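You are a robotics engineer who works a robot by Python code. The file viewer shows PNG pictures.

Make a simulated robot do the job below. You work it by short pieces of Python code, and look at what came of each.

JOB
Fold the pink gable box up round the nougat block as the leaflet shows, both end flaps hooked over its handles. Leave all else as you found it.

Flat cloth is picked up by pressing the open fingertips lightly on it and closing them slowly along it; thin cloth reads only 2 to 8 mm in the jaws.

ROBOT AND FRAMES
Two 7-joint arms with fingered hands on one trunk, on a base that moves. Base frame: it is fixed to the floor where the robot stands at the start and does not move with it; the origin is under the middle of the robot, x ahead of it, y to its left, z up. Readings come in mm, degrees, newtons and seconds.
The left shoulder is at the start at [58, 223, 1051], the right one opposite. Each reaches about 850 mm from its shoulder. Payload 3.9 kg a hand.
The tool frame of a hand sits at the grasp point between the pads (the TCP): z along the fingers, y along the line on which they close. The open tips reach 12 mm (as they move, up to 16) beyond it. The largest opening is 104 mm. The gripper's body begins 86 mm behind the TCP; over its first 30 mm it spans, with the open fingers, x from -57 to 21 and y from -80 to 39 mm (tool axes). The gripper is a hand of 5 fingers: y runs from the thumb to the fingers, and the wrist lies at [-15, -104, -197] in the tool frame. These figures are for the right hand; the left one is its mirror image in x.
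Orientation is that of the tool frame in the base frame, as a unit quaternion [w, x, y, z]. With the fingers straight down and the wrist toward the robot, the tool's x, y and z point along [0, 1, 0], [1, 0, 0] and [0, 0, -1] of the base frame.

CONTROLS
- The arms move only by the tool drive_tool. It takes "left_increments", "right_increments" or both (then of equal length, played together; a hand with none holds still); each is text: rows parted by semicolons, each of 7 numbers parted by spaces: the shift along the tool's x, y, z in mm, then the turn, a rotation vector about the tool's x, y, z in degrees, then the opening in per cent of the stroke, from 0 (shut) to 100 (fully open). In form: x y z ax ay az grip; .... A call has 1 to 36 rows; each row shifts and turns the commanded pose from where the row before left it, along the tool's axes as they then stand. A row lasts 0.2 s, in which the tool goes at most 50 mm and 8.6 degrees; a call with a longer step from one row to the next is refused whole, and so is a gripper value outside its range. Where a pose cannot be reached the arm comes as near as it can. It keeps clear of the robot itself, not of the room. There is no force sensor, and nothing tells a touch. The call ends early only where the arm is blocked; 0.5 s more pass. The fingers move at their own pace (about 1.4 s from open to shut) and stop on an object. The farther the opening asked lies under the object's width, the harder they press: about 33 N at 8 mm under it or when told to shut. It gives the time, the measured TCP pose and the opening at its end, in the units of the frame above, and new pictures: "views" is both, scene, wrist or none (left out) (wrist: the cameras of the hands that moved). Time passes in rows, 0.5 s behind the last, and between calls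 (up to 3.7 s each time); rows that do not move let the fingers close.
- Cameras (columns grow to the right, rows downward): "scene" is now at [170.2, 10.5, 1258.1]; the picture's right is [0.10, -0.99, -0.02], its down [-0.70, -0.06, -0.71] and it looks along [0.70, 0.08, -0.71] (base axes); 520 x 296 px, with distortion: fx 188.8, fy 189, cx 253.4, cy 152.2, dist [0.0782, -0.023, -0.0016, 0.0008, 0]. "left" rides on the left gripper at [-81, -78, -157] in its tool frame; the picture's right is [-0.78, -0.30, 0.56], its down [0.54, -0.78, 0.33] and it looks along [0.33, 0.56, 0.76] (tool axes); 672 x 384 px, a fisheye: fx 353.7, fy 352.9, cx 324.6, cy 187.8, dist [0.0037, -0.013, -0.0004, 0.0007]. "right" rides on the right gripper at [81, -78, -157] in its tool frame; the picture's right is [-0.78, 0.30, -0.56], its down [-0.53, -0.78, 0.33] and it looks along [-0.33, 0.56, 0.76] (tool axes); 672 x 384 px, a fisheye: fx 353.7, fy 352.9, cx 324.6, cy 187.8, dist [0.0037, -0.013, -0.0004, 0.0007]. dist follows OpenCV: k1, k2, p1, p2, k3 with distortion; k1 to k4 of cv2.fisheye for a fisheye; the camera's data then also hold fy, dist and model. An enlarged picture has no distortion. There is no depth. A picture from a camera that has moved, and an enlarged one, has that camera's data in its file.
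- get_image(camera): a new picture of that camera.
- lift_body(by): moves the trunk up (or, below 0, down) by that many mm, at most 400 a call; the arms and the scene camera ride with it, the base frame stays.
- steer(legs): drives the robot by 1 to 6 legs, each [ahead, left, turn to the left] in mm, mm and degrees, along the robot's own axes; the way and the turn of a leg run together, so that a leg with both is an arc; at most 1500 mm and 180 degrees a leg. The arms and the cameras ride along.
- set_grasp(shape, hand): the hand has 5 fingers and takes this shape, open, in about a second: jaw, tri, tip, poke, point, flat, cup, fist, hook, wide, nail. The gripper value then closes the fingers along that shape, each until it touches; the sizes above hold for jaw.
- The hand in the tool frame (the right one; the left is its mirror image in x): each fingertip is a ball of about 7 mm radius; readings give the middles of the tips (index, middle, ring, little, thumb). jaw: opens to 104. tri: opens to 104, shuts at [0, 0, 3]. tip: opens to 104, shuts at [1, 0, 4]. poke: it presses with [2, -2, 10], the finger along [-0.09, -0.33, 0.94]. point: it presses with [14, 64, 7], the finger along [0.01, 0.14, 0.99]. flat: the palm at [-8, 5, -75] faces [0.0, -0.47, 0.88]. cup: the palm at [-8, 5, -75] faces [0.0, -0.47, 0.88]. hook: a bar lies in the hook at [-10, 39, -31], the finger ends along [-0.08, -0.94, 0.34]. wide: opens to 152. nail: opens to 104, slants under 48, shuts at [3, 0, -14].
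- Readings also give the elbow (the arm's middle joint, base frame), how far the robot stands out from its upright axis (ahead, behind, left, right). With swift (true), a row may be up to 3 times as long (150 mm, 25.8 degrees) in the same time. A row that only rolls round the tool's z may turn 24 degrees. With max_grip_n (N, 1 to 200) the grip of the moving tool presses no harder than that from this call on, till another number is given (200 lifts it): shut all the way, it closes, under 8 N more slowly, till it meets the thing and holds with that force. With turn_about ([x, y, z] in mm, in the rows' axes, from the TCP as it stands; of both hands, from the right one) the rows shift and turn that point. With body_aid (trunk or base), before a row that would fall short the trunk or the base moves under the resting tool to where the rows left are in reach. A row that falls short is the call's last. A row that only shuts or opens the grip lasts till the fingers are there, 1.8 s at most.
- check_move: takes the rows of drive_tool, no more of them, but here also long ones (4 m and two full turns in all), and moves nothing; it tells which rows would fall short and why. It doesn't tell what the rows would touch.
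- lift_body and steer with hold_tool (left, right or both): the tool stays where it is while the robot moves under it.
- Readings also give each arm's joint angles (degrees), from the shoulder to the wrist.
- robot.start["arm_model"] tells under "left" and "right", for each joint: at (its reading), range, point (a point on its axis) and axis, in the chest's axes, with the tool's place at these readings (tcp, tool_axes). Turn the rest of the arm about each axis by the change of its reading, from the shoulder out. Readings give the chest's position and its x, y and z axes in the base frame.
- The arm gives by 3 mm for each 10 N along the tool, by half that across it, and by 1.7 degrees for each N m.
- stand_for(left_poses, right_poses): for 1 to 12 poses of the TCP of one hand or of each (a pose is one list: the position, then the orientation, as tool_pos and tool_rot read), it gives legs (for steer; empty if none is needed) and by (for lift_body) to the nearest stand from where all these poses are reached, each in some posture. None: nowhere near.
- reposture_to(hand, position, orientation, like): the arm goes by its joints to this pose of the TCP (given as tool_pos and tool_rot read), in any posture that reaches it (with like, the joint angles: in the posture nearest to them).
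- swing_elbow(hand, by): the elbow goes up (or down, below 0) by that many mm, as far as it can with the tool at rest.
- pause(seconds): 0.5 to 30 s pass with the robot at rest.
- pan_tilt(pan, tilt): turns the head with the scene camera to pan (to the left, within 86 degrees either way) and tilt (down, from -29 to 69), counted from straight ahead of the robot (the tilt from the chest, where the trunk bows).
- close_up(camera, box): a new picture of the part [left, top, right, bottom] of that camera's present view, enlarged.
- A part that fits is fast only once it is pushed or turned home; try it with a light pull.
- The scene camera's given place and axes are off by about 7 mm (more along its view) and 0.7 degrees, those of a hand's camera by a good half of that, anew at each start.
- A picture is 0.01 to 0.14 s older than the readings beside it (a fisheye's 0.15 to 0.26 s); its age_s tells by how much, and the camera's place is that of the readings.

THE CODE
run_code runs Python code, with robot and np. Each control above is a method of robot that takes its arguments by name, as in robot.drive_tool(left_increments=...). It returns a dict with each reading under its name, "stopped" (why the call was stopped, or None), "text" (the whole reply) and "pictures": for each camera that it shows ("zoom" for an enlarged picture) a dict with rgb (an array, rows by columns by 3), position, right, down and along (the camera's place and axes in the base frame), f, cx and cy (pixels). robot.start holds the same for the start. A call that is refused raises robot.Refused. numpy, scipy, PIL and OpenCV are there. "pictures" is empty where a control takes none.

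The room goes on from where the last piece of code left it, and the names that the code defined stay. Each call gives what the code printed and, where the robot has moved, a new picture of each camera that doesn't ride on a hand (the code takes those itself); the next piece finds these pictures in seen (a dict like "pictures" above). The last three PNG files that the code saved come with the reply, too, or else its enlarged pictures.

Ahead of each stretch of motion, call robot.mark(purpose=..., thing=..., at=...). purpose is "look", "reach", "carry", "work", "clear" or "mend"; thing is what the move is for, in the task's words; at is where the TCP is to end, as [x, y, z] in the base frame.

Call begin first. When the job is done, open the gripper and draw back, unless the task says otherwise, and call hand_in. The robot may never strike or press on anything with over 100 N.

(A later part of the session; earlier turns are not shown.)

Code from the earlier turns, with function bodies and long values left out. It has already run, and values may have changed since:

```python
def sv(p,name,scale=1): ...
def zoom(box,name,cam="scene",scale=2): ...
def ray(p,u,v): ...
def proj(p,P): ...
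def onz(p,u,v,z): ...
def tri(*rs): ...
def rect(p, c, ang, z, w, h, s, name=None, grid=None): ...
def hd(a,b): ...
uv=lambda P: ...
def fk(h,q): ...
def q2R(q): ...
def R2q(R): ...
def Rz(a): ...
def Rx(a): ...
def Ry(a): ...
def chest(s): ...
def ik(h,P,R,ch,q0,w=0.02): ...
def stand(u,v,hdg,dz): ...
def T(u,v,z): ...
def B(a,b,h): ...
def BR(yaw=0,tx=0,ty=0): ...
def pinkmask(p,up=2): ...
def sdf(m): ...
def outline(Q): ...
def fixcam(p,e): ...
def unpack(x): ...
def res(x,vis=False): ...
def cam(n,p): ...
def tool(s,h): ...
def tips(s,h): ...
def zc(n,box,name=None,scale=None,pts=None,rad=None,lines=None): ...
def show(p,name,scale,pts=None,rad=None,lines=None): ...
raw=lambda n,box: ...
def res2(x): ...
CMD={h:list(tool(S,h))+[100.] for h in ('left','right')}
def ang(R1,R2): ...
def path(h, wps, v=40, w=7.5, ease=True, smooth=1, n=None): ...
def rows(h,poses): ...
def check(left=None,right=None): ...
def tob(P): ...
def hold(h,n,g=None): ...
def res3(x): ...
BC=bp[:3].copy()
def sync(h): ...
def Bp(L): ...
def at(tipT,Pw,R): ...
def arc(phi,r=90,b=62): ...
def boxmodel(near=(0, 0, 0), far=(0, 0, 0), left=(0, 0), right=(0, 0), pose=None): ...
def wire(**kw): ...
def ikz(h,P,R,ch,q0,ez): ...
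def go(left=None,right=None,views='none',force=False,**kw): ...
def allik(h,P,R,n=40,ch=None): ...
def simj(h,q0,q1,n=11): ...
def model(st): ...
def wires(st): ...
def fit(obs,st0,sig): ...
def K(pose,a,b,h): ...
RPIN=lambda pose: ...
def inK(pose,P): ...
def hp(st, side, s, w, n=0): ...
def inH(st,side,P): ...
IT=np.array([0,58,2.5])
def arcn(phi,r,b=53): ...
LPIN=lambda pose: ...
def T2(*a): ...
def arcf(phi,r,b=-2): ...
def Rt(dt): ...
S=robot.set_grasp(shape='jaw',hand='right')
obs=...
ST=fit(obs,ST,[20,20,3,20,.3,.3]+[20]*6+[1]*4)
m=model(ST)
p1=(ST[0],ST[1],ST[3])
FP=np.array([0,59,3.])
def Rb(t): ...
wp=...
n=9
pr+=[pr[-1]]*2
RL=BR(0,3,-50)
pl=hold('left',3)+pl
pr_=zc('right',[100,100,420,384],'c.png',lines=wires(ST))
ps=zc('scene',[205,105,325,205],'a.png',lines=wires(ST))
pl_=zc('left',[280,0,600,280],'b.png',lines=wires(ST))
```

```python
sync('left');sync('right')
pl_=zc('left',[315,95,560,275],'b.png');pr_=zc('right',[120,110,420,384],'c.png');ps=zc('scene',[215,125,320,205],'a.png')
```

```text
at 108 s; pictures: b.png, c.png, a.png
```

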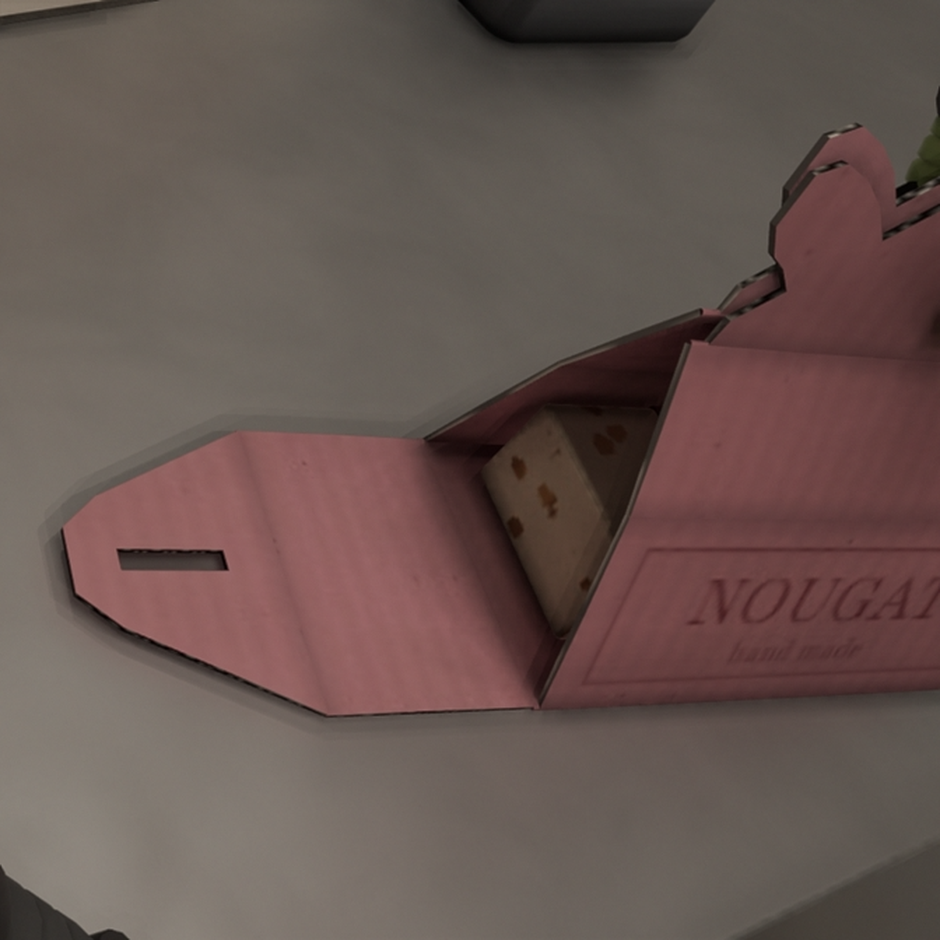

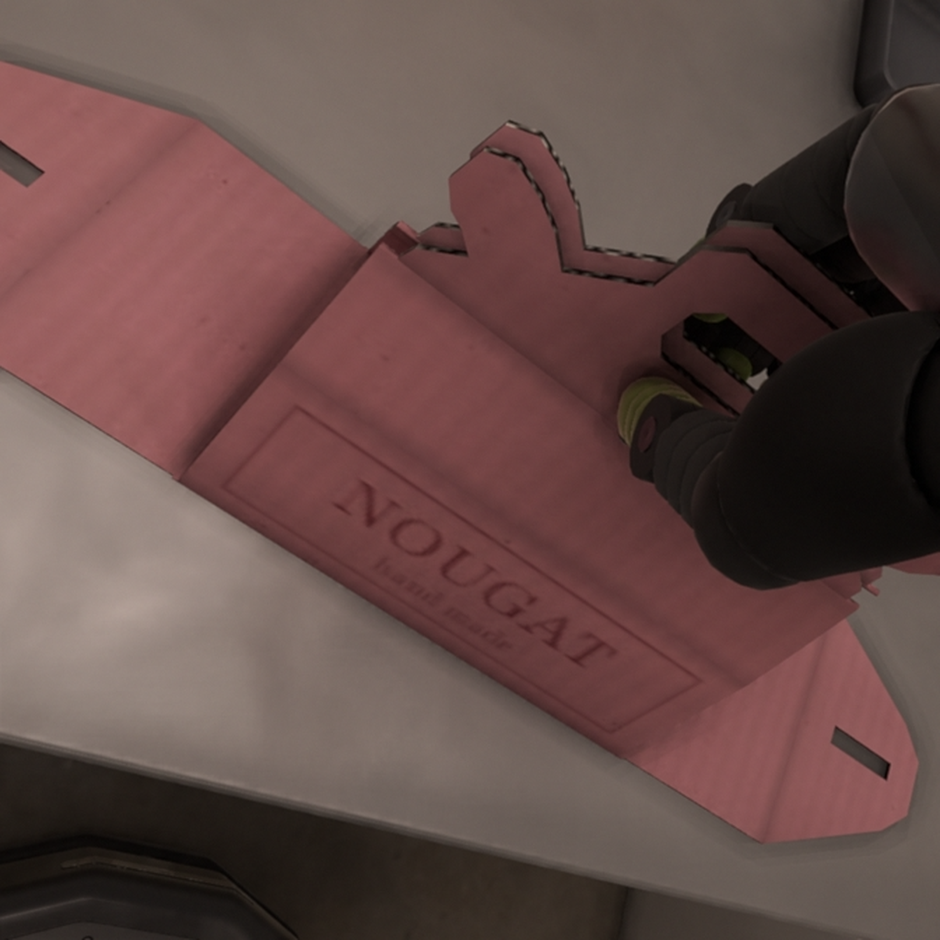

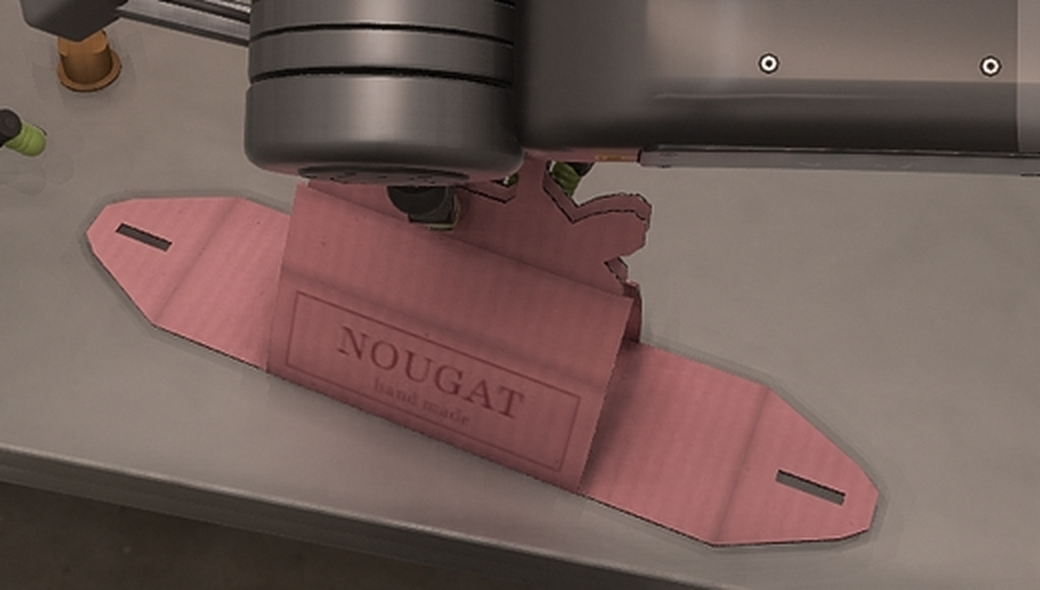

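```python
obs=[(ps,2,[('right1',0,(769,386)),('right1',5,(714,543)),('right1',2,(879,493)),('right1',3,(870,526)),('floor',2,(581,492)),('floor',3,(267,371)),('left1',5,(154,325)),('left1',0,(238,197)),('left1',3,(86,235)),('near1',1,(298,184)),('near1',2,(633,298))]),
(pr_,1.4,[('floor',0,(367,249)),('floor',3,(175,477)),('floor',2,(624,758)),('right1',5,(762,842)),('left1',0,(196,118)),('far1',1,(399,223)),('near1',1,(381,245)),('near1',2,(858,605)),('near2',13,(749,253)),('far2',13,(772,225)),('near2',10,(563,272)),('far2',10,(587,250)),('near2',6,(487,148)),('far2',6,(508,123))]),
(pl_,1.4,[('left1',2,(63,529)),('left1',3,(76,594)),('left1',0,(236,432)),('left1',5,(329,715)),('floor',0,(427,440)),('floor',3,(536,708)),('near1',1,(690,342)),('near0',1,(628,515)),('far1',1,(702,312)),('far0',1,(556,364)),('near2',6,(817,171)),('far2',6,(829,134)),('near2',10,(884,237)),('far2',10,(897,203))])]
ST=fit(obs,[-11,-26,0,-6,0,0,115,125,105,105,120,75,0,0,0,0],[20,20,5,20,3,3]+[20]*6+[1]*4)
def rep(ST):
    m=model(ST);pp=(ST[0],ST[1],ST[3])
    for s in ('near','far'): print(s,'walltop',inK(pp,m[s+'0'][1]).round(1),'hinge',inK(pp,m[s+'1'][1]).round(1),'ear',inK(pp,m[s+'2'][7]).round(1),'top',inK(pp,m[s+'2'][13]).round(1))
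    print('right tips',inK(pp,tips(S,'right')).round(1).tolist())
rep(ST)
show(pl_,'b.png',1.4,lines=wires(ST));show(pr_,'c.png',1.4,lines=wires(ST))
```

```text
pose [-11.9 -25.5   2.8  -7.3  -2.2  -0.3] near [115.1 124.9 103.5] far [103.6 119.3  73.5] left [3.  1.5] right [-0.6  0.1] maxres 3.8
near walltop [-18.9  74.9  52. ] hinge [ 2.7 75.  85.6] ear [ 10.8  65.6 126.4] top [ 14.5  24.2 145. ]
far walltop [25.4 74.9 57.4] hinge [ 4.5 75.  91.5] ear [ 14.7  65.6 131.7] top [ 19.3  24.2 150.2]
right tips [[11.2, 11.7, 98.8], [12.9, -5.0, 100.1], [14.1, -21.6, 102.5], [19.6, -36.4, 114.4], [0.9, 6.3, 103.3]]
at 108 s; pictures: b.png, c.png
```

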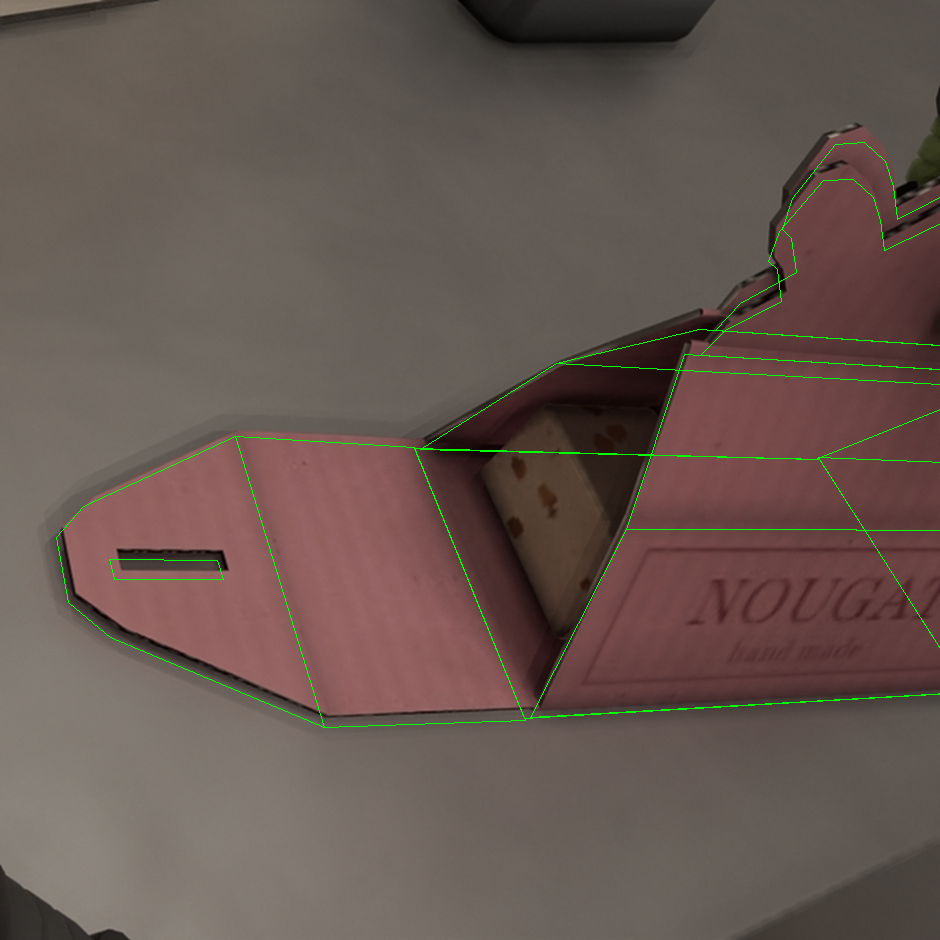

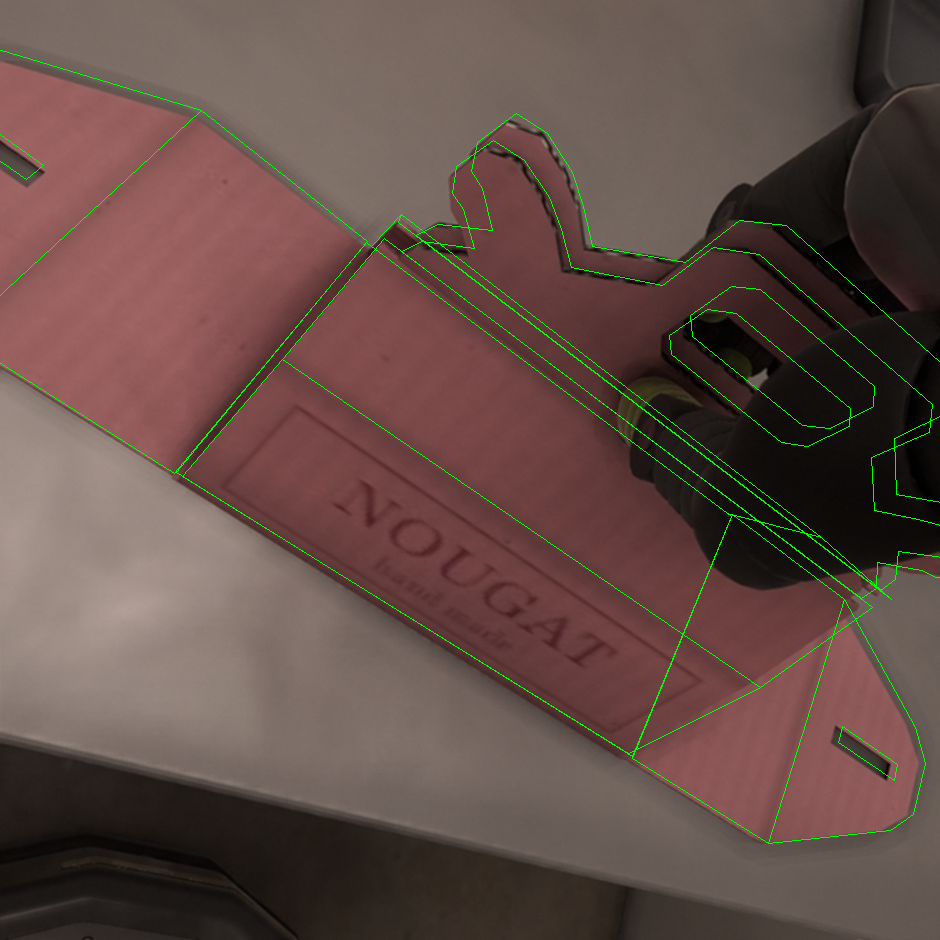

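```python
PT=np.array([3,4.5,1.]);P_,R_=CMD['right'][:2]
p2=(-30,-50,-22)
RH=BR(p2[2]+6.6,-10)
Pn=P_+R_@PT
pr=path('right',[(at(PT,Pn+[0,0,20],R_@Rx(-3)),R_@Rx(-3),0),(at(PT,K(p2,1.5,8,135),RH),RH,0)],v=10,w=3)
print(len(pr),inK(p1,Pn))
pl=path('left',[(at(IT,B(26,150,24),RL),RL,100),(at(IT,B(27,133,15),RL),RL,100),(at(IT,K(p2,-10,178,13),RL),RL,100)],v=18)
pl=hold('left',len(pr)-3)+pl
robot.mark(purpose="carry",thing="pink gable box, so that the fingers get under its end flaps",at=pr[-1][0].round().tolist())
go(pl,pr,views='wrist');print(inK(p2,tips(S,'left')[[0,4]]).round(1))
ST[:6]=[p2[0],p2[1],35,p2[2],-3,0];ST[6:12]=[113,122,90,108,120,90]
pr_=zc('right',[40,60,420,384],'c.png',lines=wires(ST));ps=zc('scene',[195,115,325,215],'a.png',lines=wires(ST));pl_=zc('left',[280,0,600,280],'b.png',lines=wires(ST))
```

```text
9 [  6.29   7.88 100.94]
left t 111.4 rows 12 box [-28.9 122.4  19.5] err [1.6 1.7 1.8] rot [ 0.3 -0.  -0.2] open 103.1 q [  6  44  -5 105  83 -56  20] elbow v [295. 445.] 921
right t 111.4 rows 12 box [-30.6 -44.7 134.3] err [ 0.2  0.1 -1. ] rot [ 0.  -0.3  0.1] open 8.2 q [ 100    0 -100  106 -124  106  -56] elbow v [ 581. -209.] 1192
[[  -9.3  180.7   14.8]
 [-117.4  136.4   21.4]]
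at 111 s; pictures: scene, c.png, a.png, b.png
```

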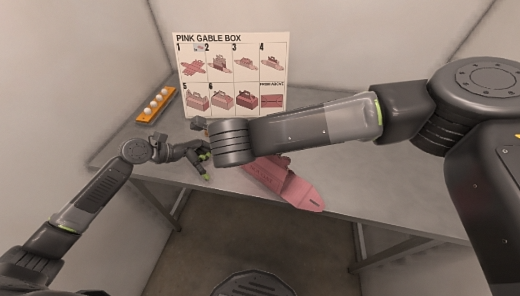

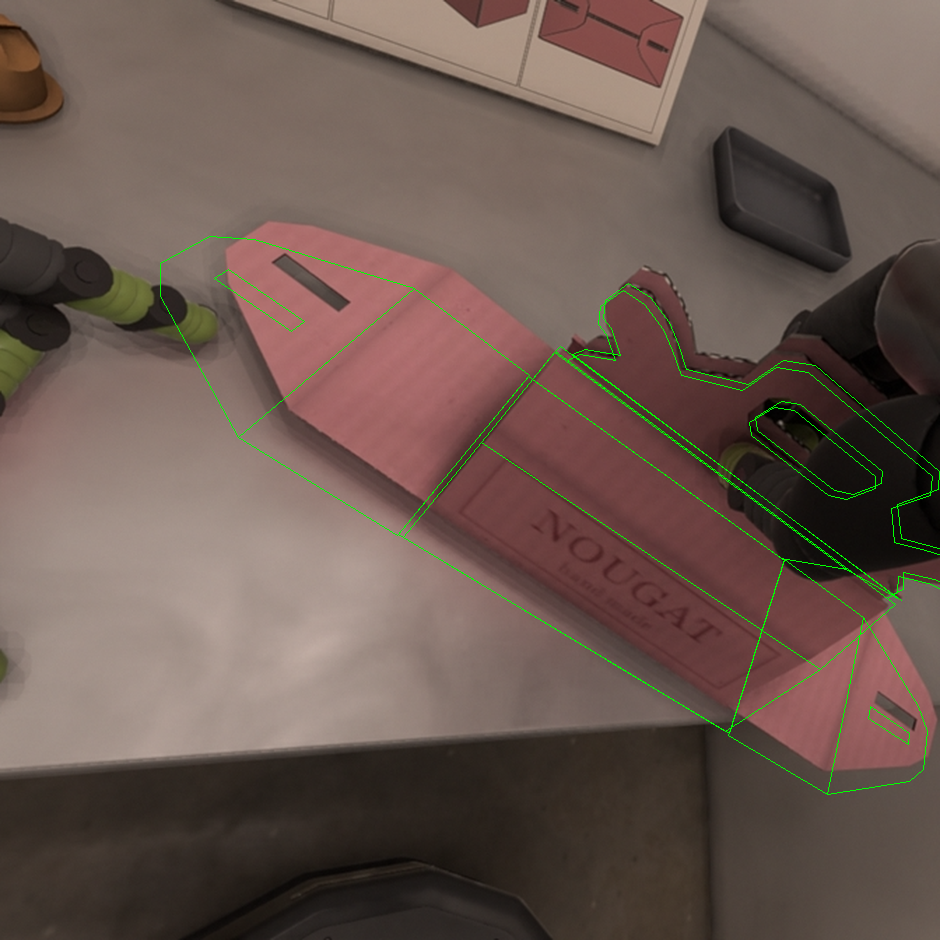

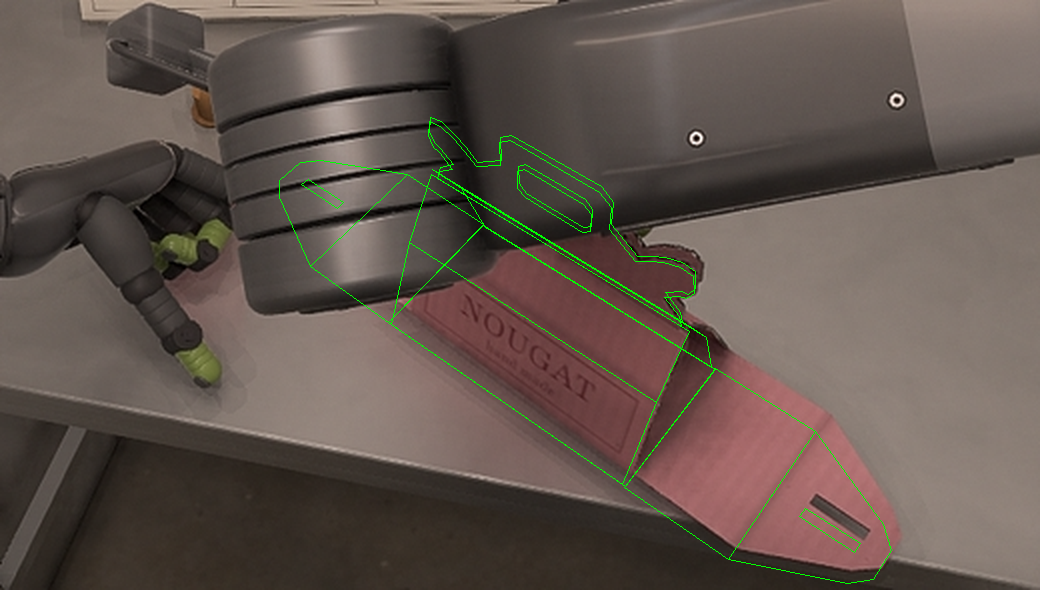

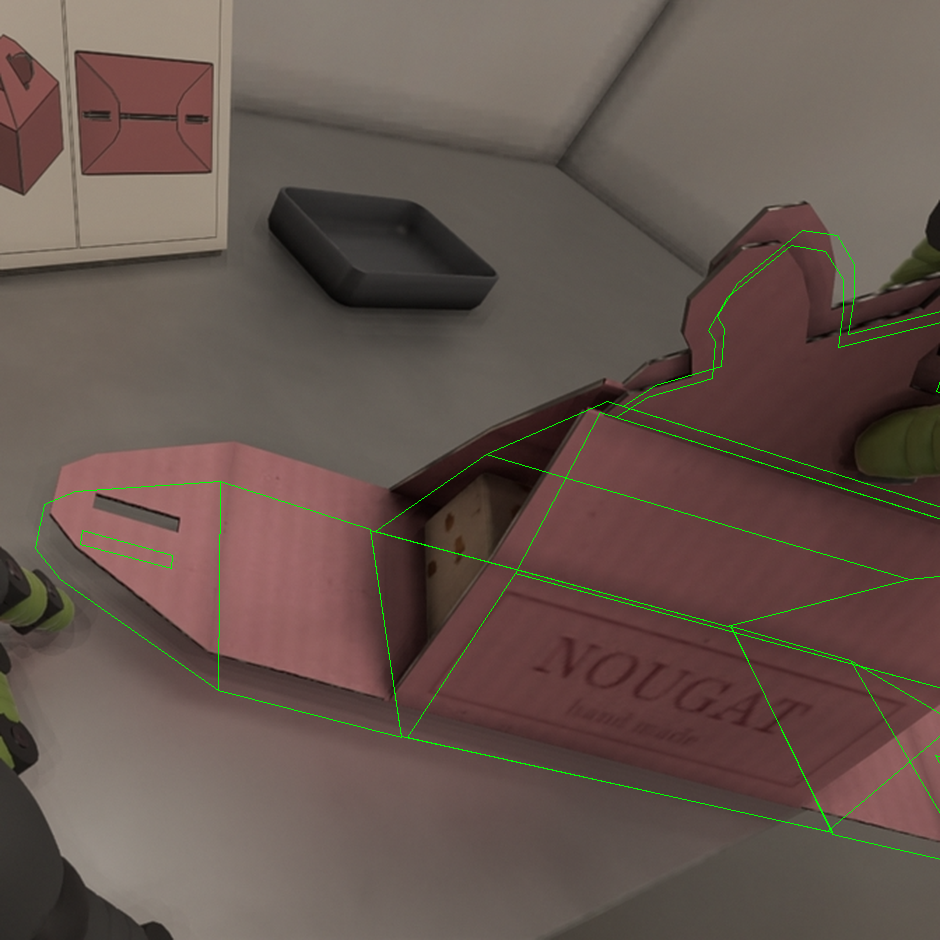

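```python
obs=[(ps,2,[('right1',0,(826,414)),('right1',5,(735,545)),('right1',2,(901,532)),('right1',3,(892,559)),('floor',2,(636,476))]),
(pr_,1.4,[('left1',2,(268,222)),('left1',3,(227,248)),('left1',0,(452,270)),('left1',5,(288,407)),('floor',3,(429,501)),('right1',5,(829,769)),('far2',6,(645,267))]),
(pl_,1.4,[('left1',2,(62,466)),('left1',3,(51,514)),('left1',0,(237,442)),('left1',5,(208,651)),('floor',0,(391,490)),('floor',3,(389,698)),('near1',1,(589,408)),('near0',1,(521,538)),('far1',1,(604,381)),('far0',1,(493,428)),('near2',6,(747,246)),('far2',6,(766,208))])]
ST=fit(obs,ST,[20,20,10,20,10,10]+[10]*6+[1]*4);rep(ST)
m=model(ST);print(inK(p2,m['floor']).round(1));print(inK(p2,m['left1']).round(1));print(tob(m['right1']).round(1))
```

```text
pose [-18.1 -57.7  36.5 -23.8 -11.1  -1.1] near [110.  131.7  98.8] far [107.1 118.3  77.3] left [2.1 1. ] right [-0.6  0.7] maxres 6.0
near walltop [-30.9  75.6  82.2] hinge [-10.6  76.1 116.6] ear [-12.3  67.3 158.2] top [-13.2  26.1 177.8]
far walltop [13.8 75.6 91.9] hinge [-11.6  76.2 122.7] ear [-10.5  67.4 164.4] top [-10.2  26.2 184. ]
right tips [[-6.4, 14.6, 132.8], [-5.5, -4.8, 134.6], [-4.8, -18.3, 136.9], [0.0, -33.7, 149.1], [-18.7, 8.0, 134.1]]
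[[ 56.4  72.5  42.9]
 [ 50.9 -80.4  45.7]
 [-28.5 -77.8  30.1]
 [-23.   75.1  27.3]]
[[ 58.5 129.9  44. ]
 [ 37.1 178.7  39.4]
 [ 28.7 187.4  37.7]
 [ 11.7 188.   34.3]
 [  2.7 179.8  32.7]
 [-21.9 132.5  28.2]]
[[ -35.8 -196.4   46.3]
 [ -76.5 -230.8   43.2]
 [ -87.9 -235.1   41.8]
 [-103.5 -228.1   38.4]
 [-107.9 -216.9   36.4]
 [-109.4 -163.8   30.4]]
at 111 s; pictures: none, as the robot has not moved
```

```python
sync('left');sync('right');RH=CMD['right'][1]
print(inK(p2,CMD['right'][0]+RH@PT))
pr=[(at(PT,K(p2,a,10,h),RH),RH,0) for a,h in ((-2,134.5),(-8,134),(-12,131),(-12.5,124),(-12.5,115),(-11,108),(-6,104),(-1,100),(1,95),(1,92))]
pl=path('left',[(at(IT,K(p2,-6,175,13),RL),RL,100)],n=3,ease=False)
robot.mark(purpose="work",thing="roof of the pink gable box",at=pr[-1][0].round().tolist())
go(pl,pr,views='wrist');print(inK(p2,tips(S,'left')[[0,4]]).round(1))
ST[:6]=[p2[0],p2[1],0,p2[2]-1.5,0,0];ST[6:12]=[100,142,90,100,135,90];ST[12:14]=14
pr_=zc('right',[40,60,420,384],'c.png');ps=zc('scene',[195,115,325,215],'a.png');pl_=zc('left',[280,60,600,330],'b.png')
```

```text
[  1.65   8.21 134.03]
left t 114.4 rows 10 box [-29.9 114.2  18. ] err [-2.1 -2.2  0.3] rot [-0.1  0.1 -0. ] open 103.5 q [  6  43  -6 105  81 -55  20] elbow v [293. 441.] 916
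right t 114.4 rows 10 box [-29.8 -42.8  98.5] err [ 0.8 -0.   6.2] rot [-0.5  0.2  0.2] open 8.6 q [  94   -1 -103  105 -130  106  -55] elbow v [ 581. -203.] 1165
[[  -7.2  172.9   13.7]
 [-115.2  128.3   19.5]]
at 114 s; pictures: scene, c.png, a.png, b.png
```

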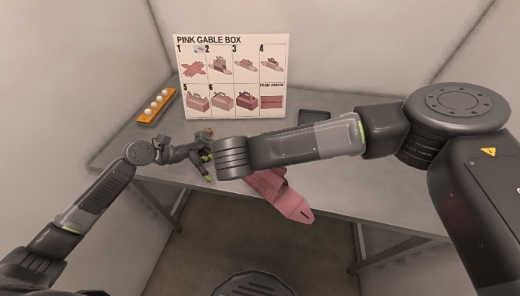

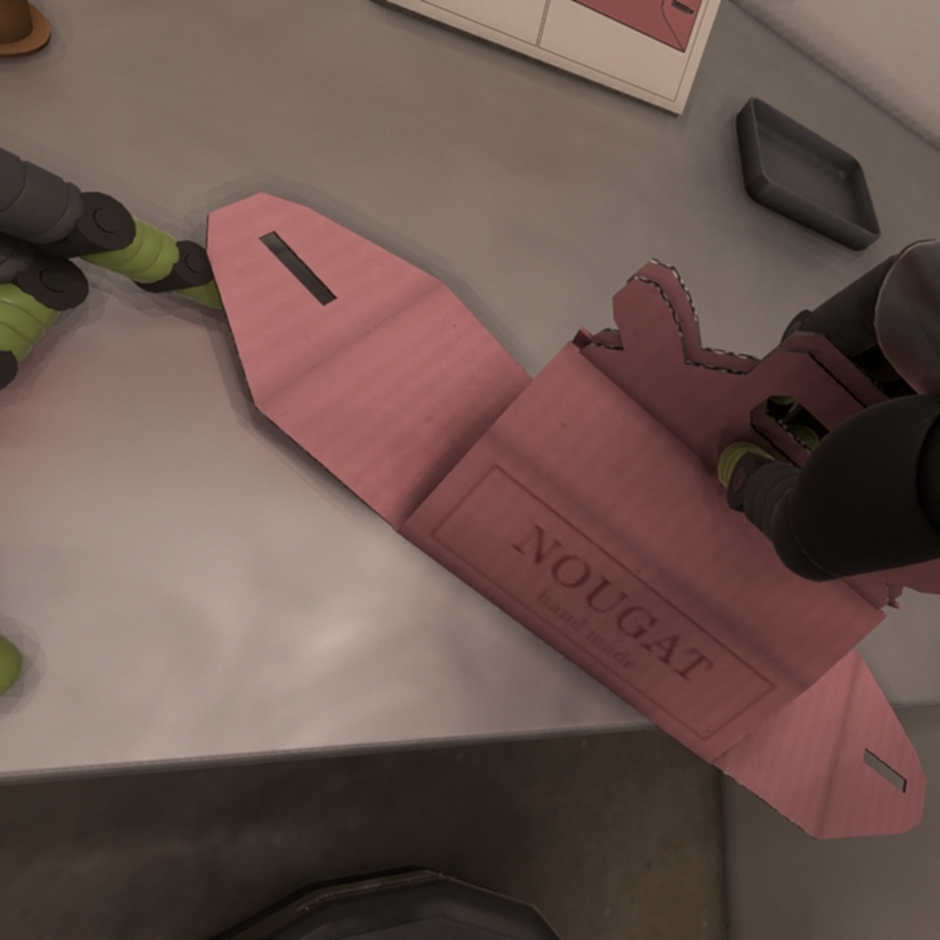

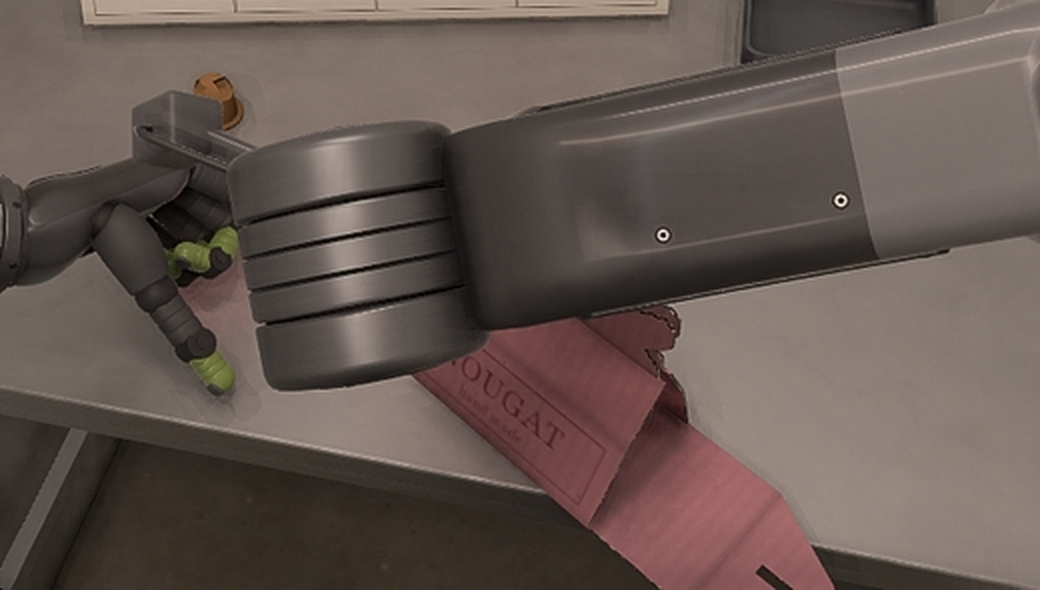

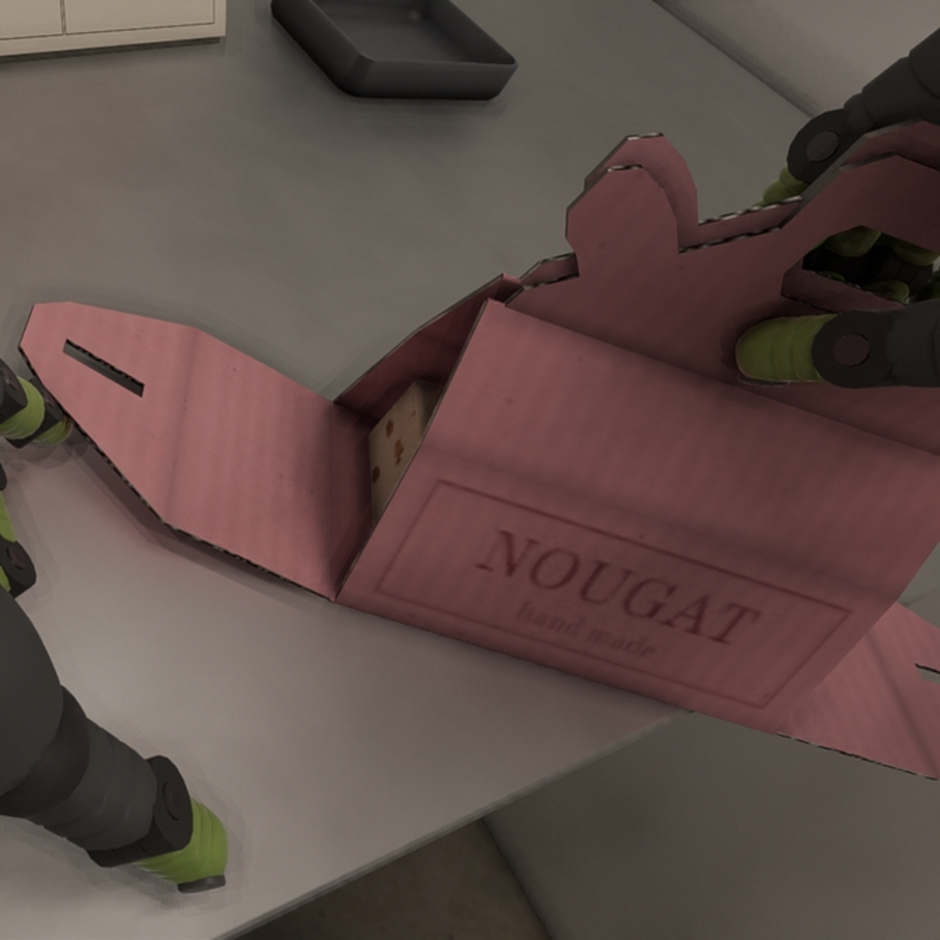

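```python
obs=[(ps,2,[('right1',0,(781,493)),('floor',2,(590,526)),('near1',2,(661,379))]),
(pr_,1.4,[('left1',2,(264,192)),('left1',3,(209,213)),('left1',0,(443,281)),('left1',5,(256,404)),('floor',0,(532,379)),('floor',3,(399,530)),('floor',2,(714,762)),('right1',5,(818,838)),('far2',6,(651,260)),('near2',6,(638,276)),('near1',1,(570,340)),('far1',1,(580,328)),('near1',2,(885,616))]),
(pl_,1.4,[('left1',2,(34,304)),('left1',3,(20,346)),('left1',0,(198,328)),('left1',5,(163,521)),('floor',0,(335,402)),('floor',3,(336,600)),('floor',2,(781,732)),('near1',1,(488,299)),('near0',1,(422,448)),('far1',1,(503,274)),('far0',1,(418,329)),('near2',6,(611,171)),('far2',6,(629,137))])]
ST=fit(obs,ST,[20,20,3,20,2,2]+[20]*6+[10,10,1,1]);rep(ST)
show(pl_,'b.png',1.4,lines=wires(ST));show(pr_,'c.png',1.4,lines=wires(ST))
zc('left',[340,120,440,240],'a.png');
```

```text
pose [-34.3 -46.1   0.4 -27.4  -0.2  -0.4] near [112.  130.7  90.2] far [105.6 117.2  89.8] left [14.6 17.9] right [-0.8  0.7] maxres 3.4
near walltop [-19.9  75.   51.2] hinge [ 6.  75.2 81.6] ear [  6.   65.9 123.2] top [  6.   24.5 142.3]
far walltop [25.4 75.  53.4] hinge [ 6.9 75.2 88.9] ear [  6.9  65.9 130.4] top [  6.9  24.6 149.5]
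right tips [[12.4, 13.4, 97.1], [14.4, -5.9, 98.8], [15.4, -20.6, 101.9], [21.5, -34.6, 113.2], [0.8, 6.6, 99.0]]
at 114 s; pictures: b.png, c.png, a.png
```

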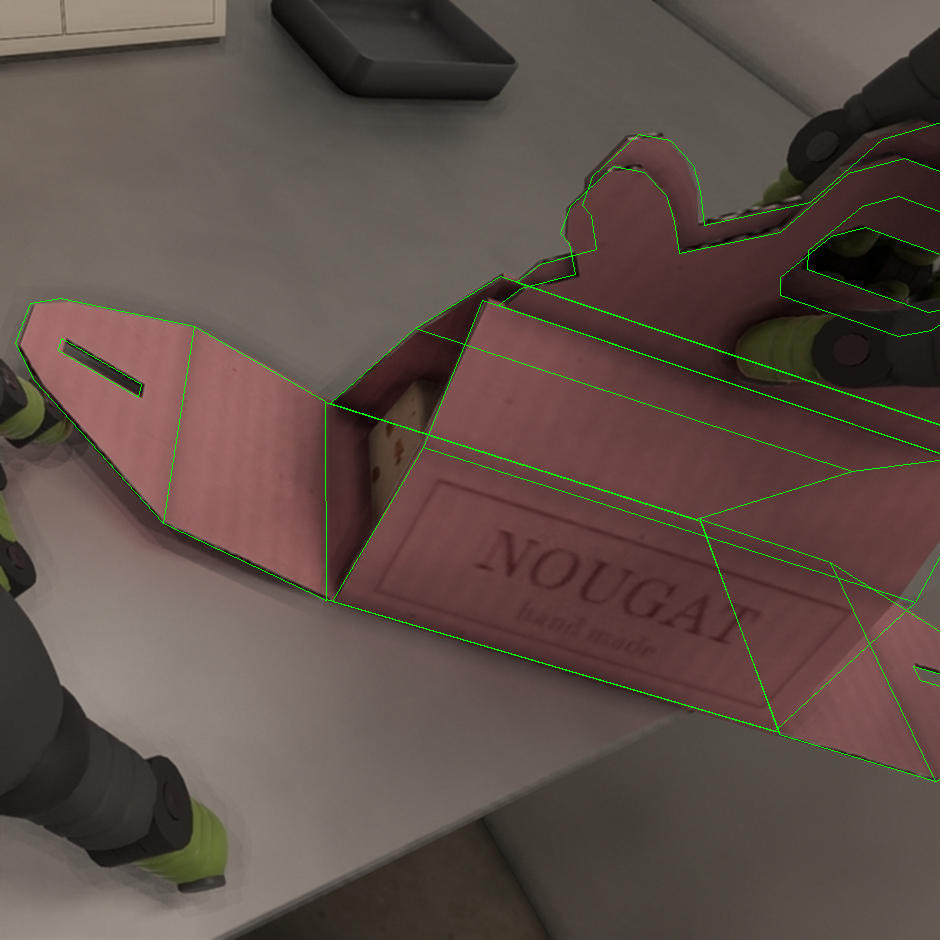

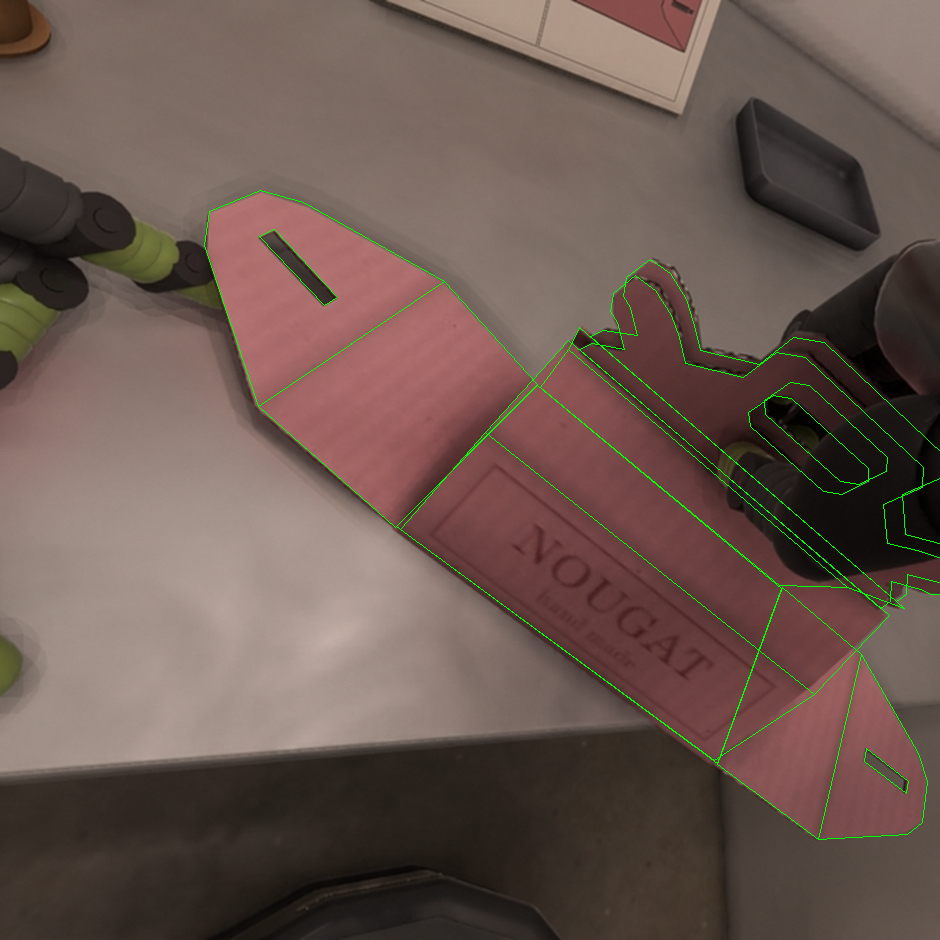

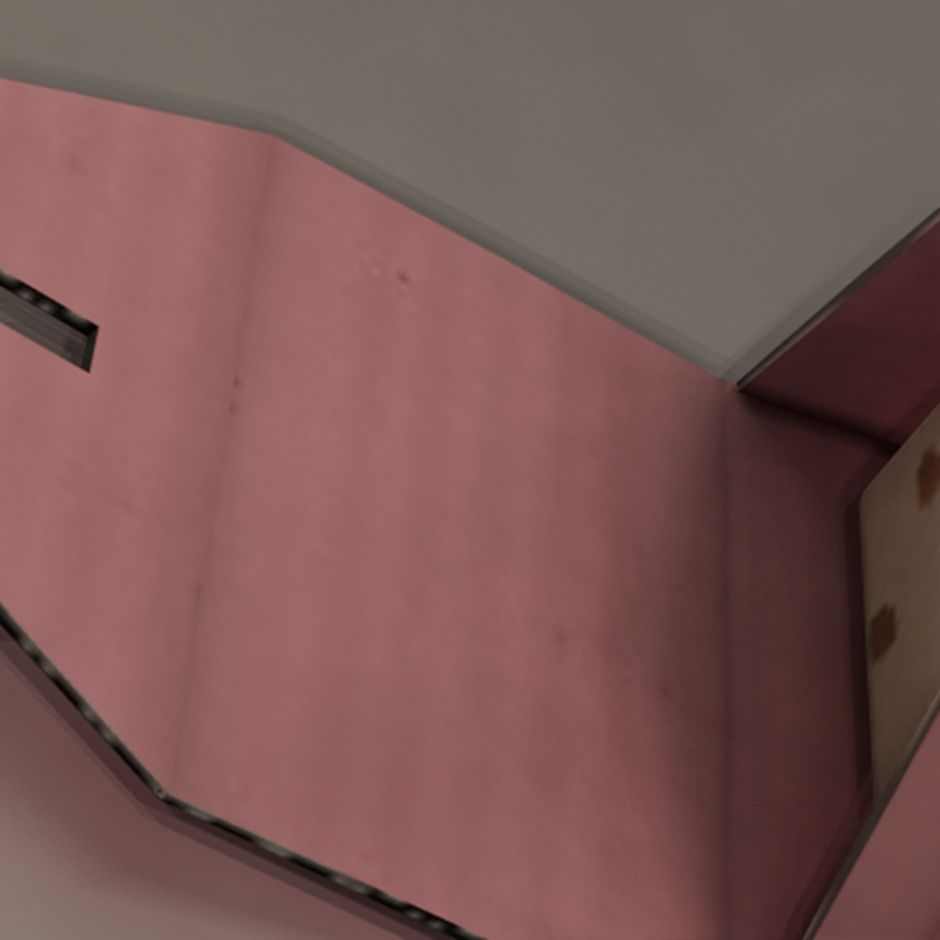

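```python
p3=(ST[0],ST[1],ST[3])
c0=inK(p3,CMD['right'][0]+RH@PT);print(c0,inK(p3,tips(S,'left')[0]))
pr=[(at(PT,K(p3,c0[0]+da,c0[1],h),RH),RH,0) for da,h in ((0,88),(-.5,84),(-2,80),(-3.5,76),(-5,72),(-6,68),(-6.3,66),(-6.3,65))]
sync('left')
pl=path('left',[(at(IT,K(p3,-11,170,19),RL),RL,100)],n=6,ease=False)
go(pl,pr,views='wrist');print(S['right_fingertips'])
pr_=zc('right',[100,120,420,384],'c.png');ps=zc('scene',[225,150,325,230],'a.png');pl_=zc('left',[320,110,600,330],'b.png')
```

```text
[ 5.67  8.54 92.  ] [-17.83 169.95  13.65]
left t 116.5 rows 8 box [-23.2 113.1  23. ] err [ 0.5  1.3 -0.7] rot [-0.3 -0.   0.1] open 102.3 q [  8  43  -7 105  81 -56  22] elbow v [300. 440.] 919
right t 116.5 rows 8 box [-36.3 -40.6  71.5] err [-0.1 -0.7  6.2] rot [-1.   0.3 -0.1] open 8.1 q [  89   -2 -103  104 -136  107  -55] elbow v [ 581. -201.] 1130
[[3.9, 12.7, 3.7], [-11.5, 11.2, 3.0], [-26.5, 8.8, -1.6], [-42.6, 13.1, -12.5], [2.7, 1.3, -1.4]]
at 117 s; pictures: scene, c.png, a.png, b.png
```

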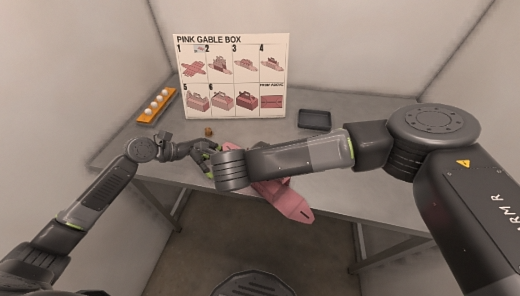

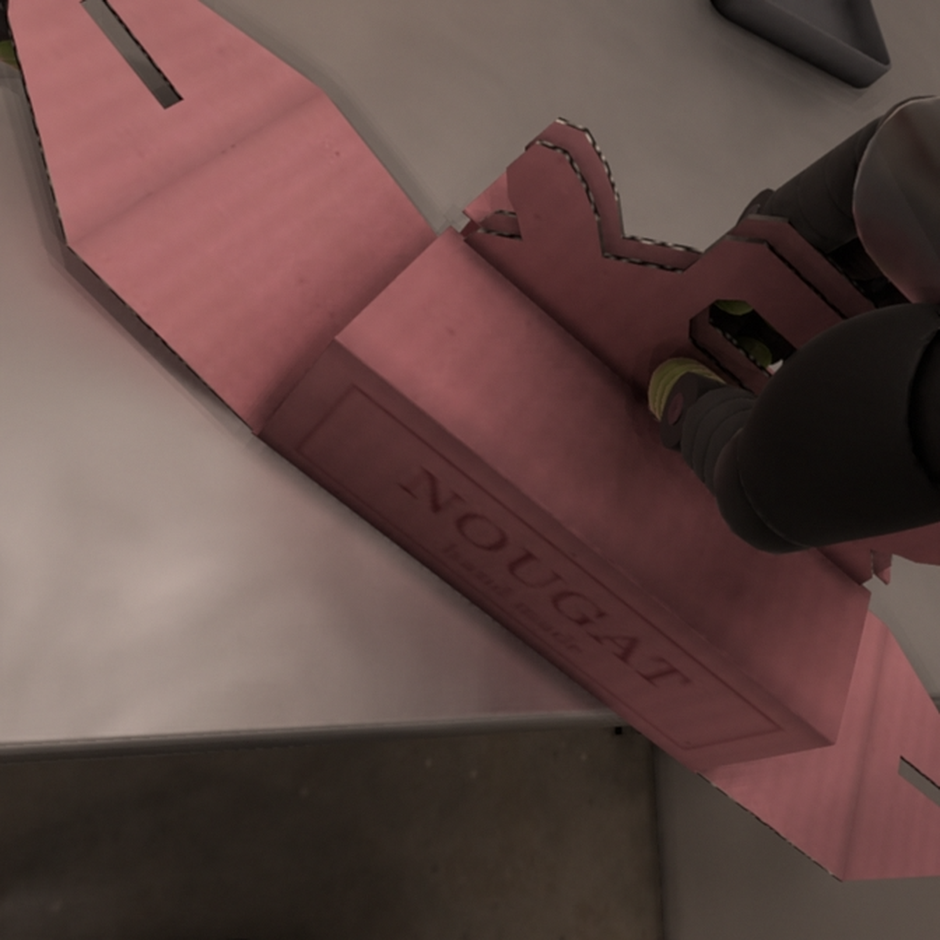

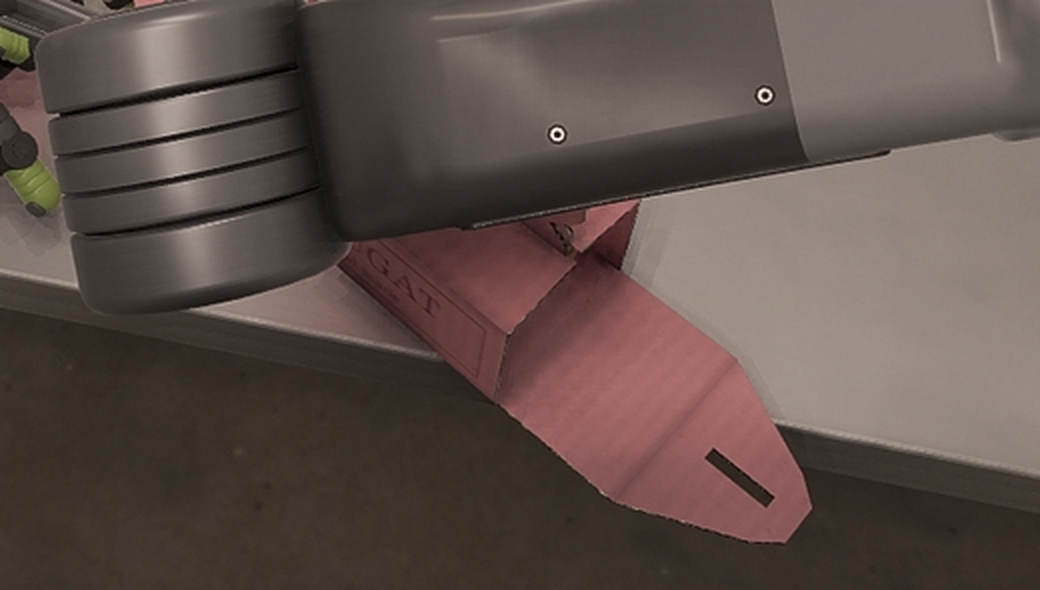

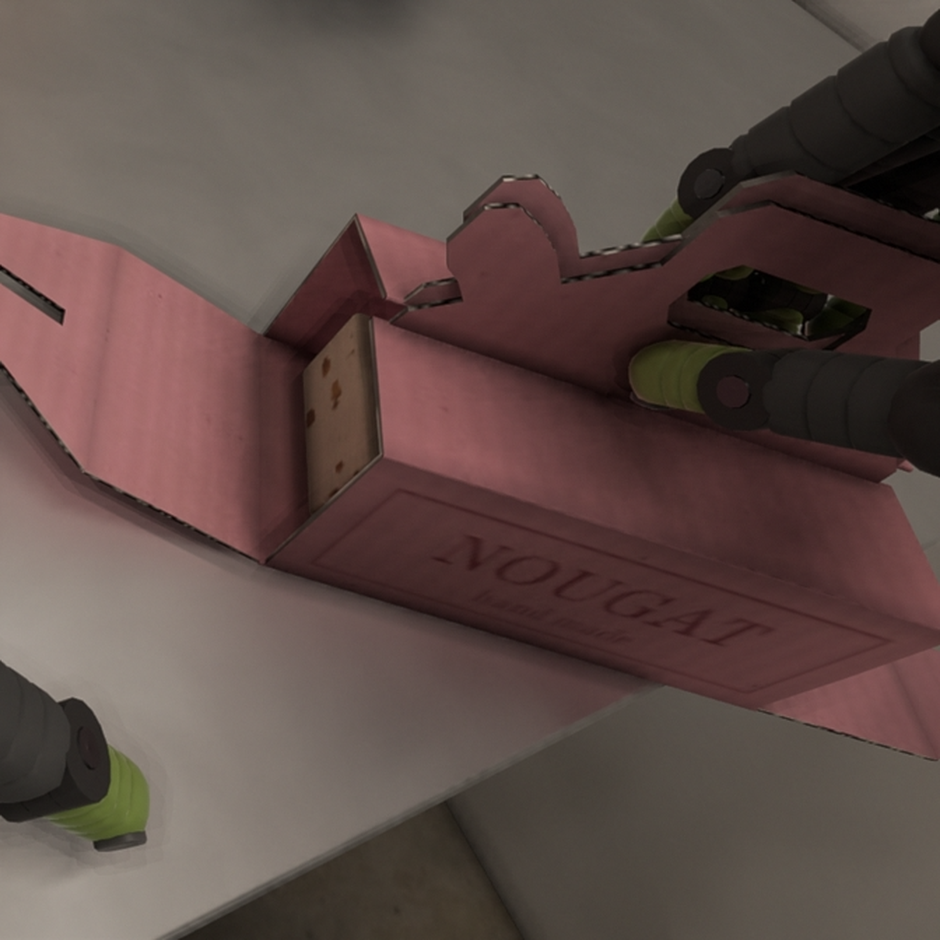

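```python
pl_=zc('left',[325,130,500,290],'b.png');pr_=zc('right',[60,90,330,300],'c.png')
```

```text
at 117 s; pictures: b.png, c.png
```

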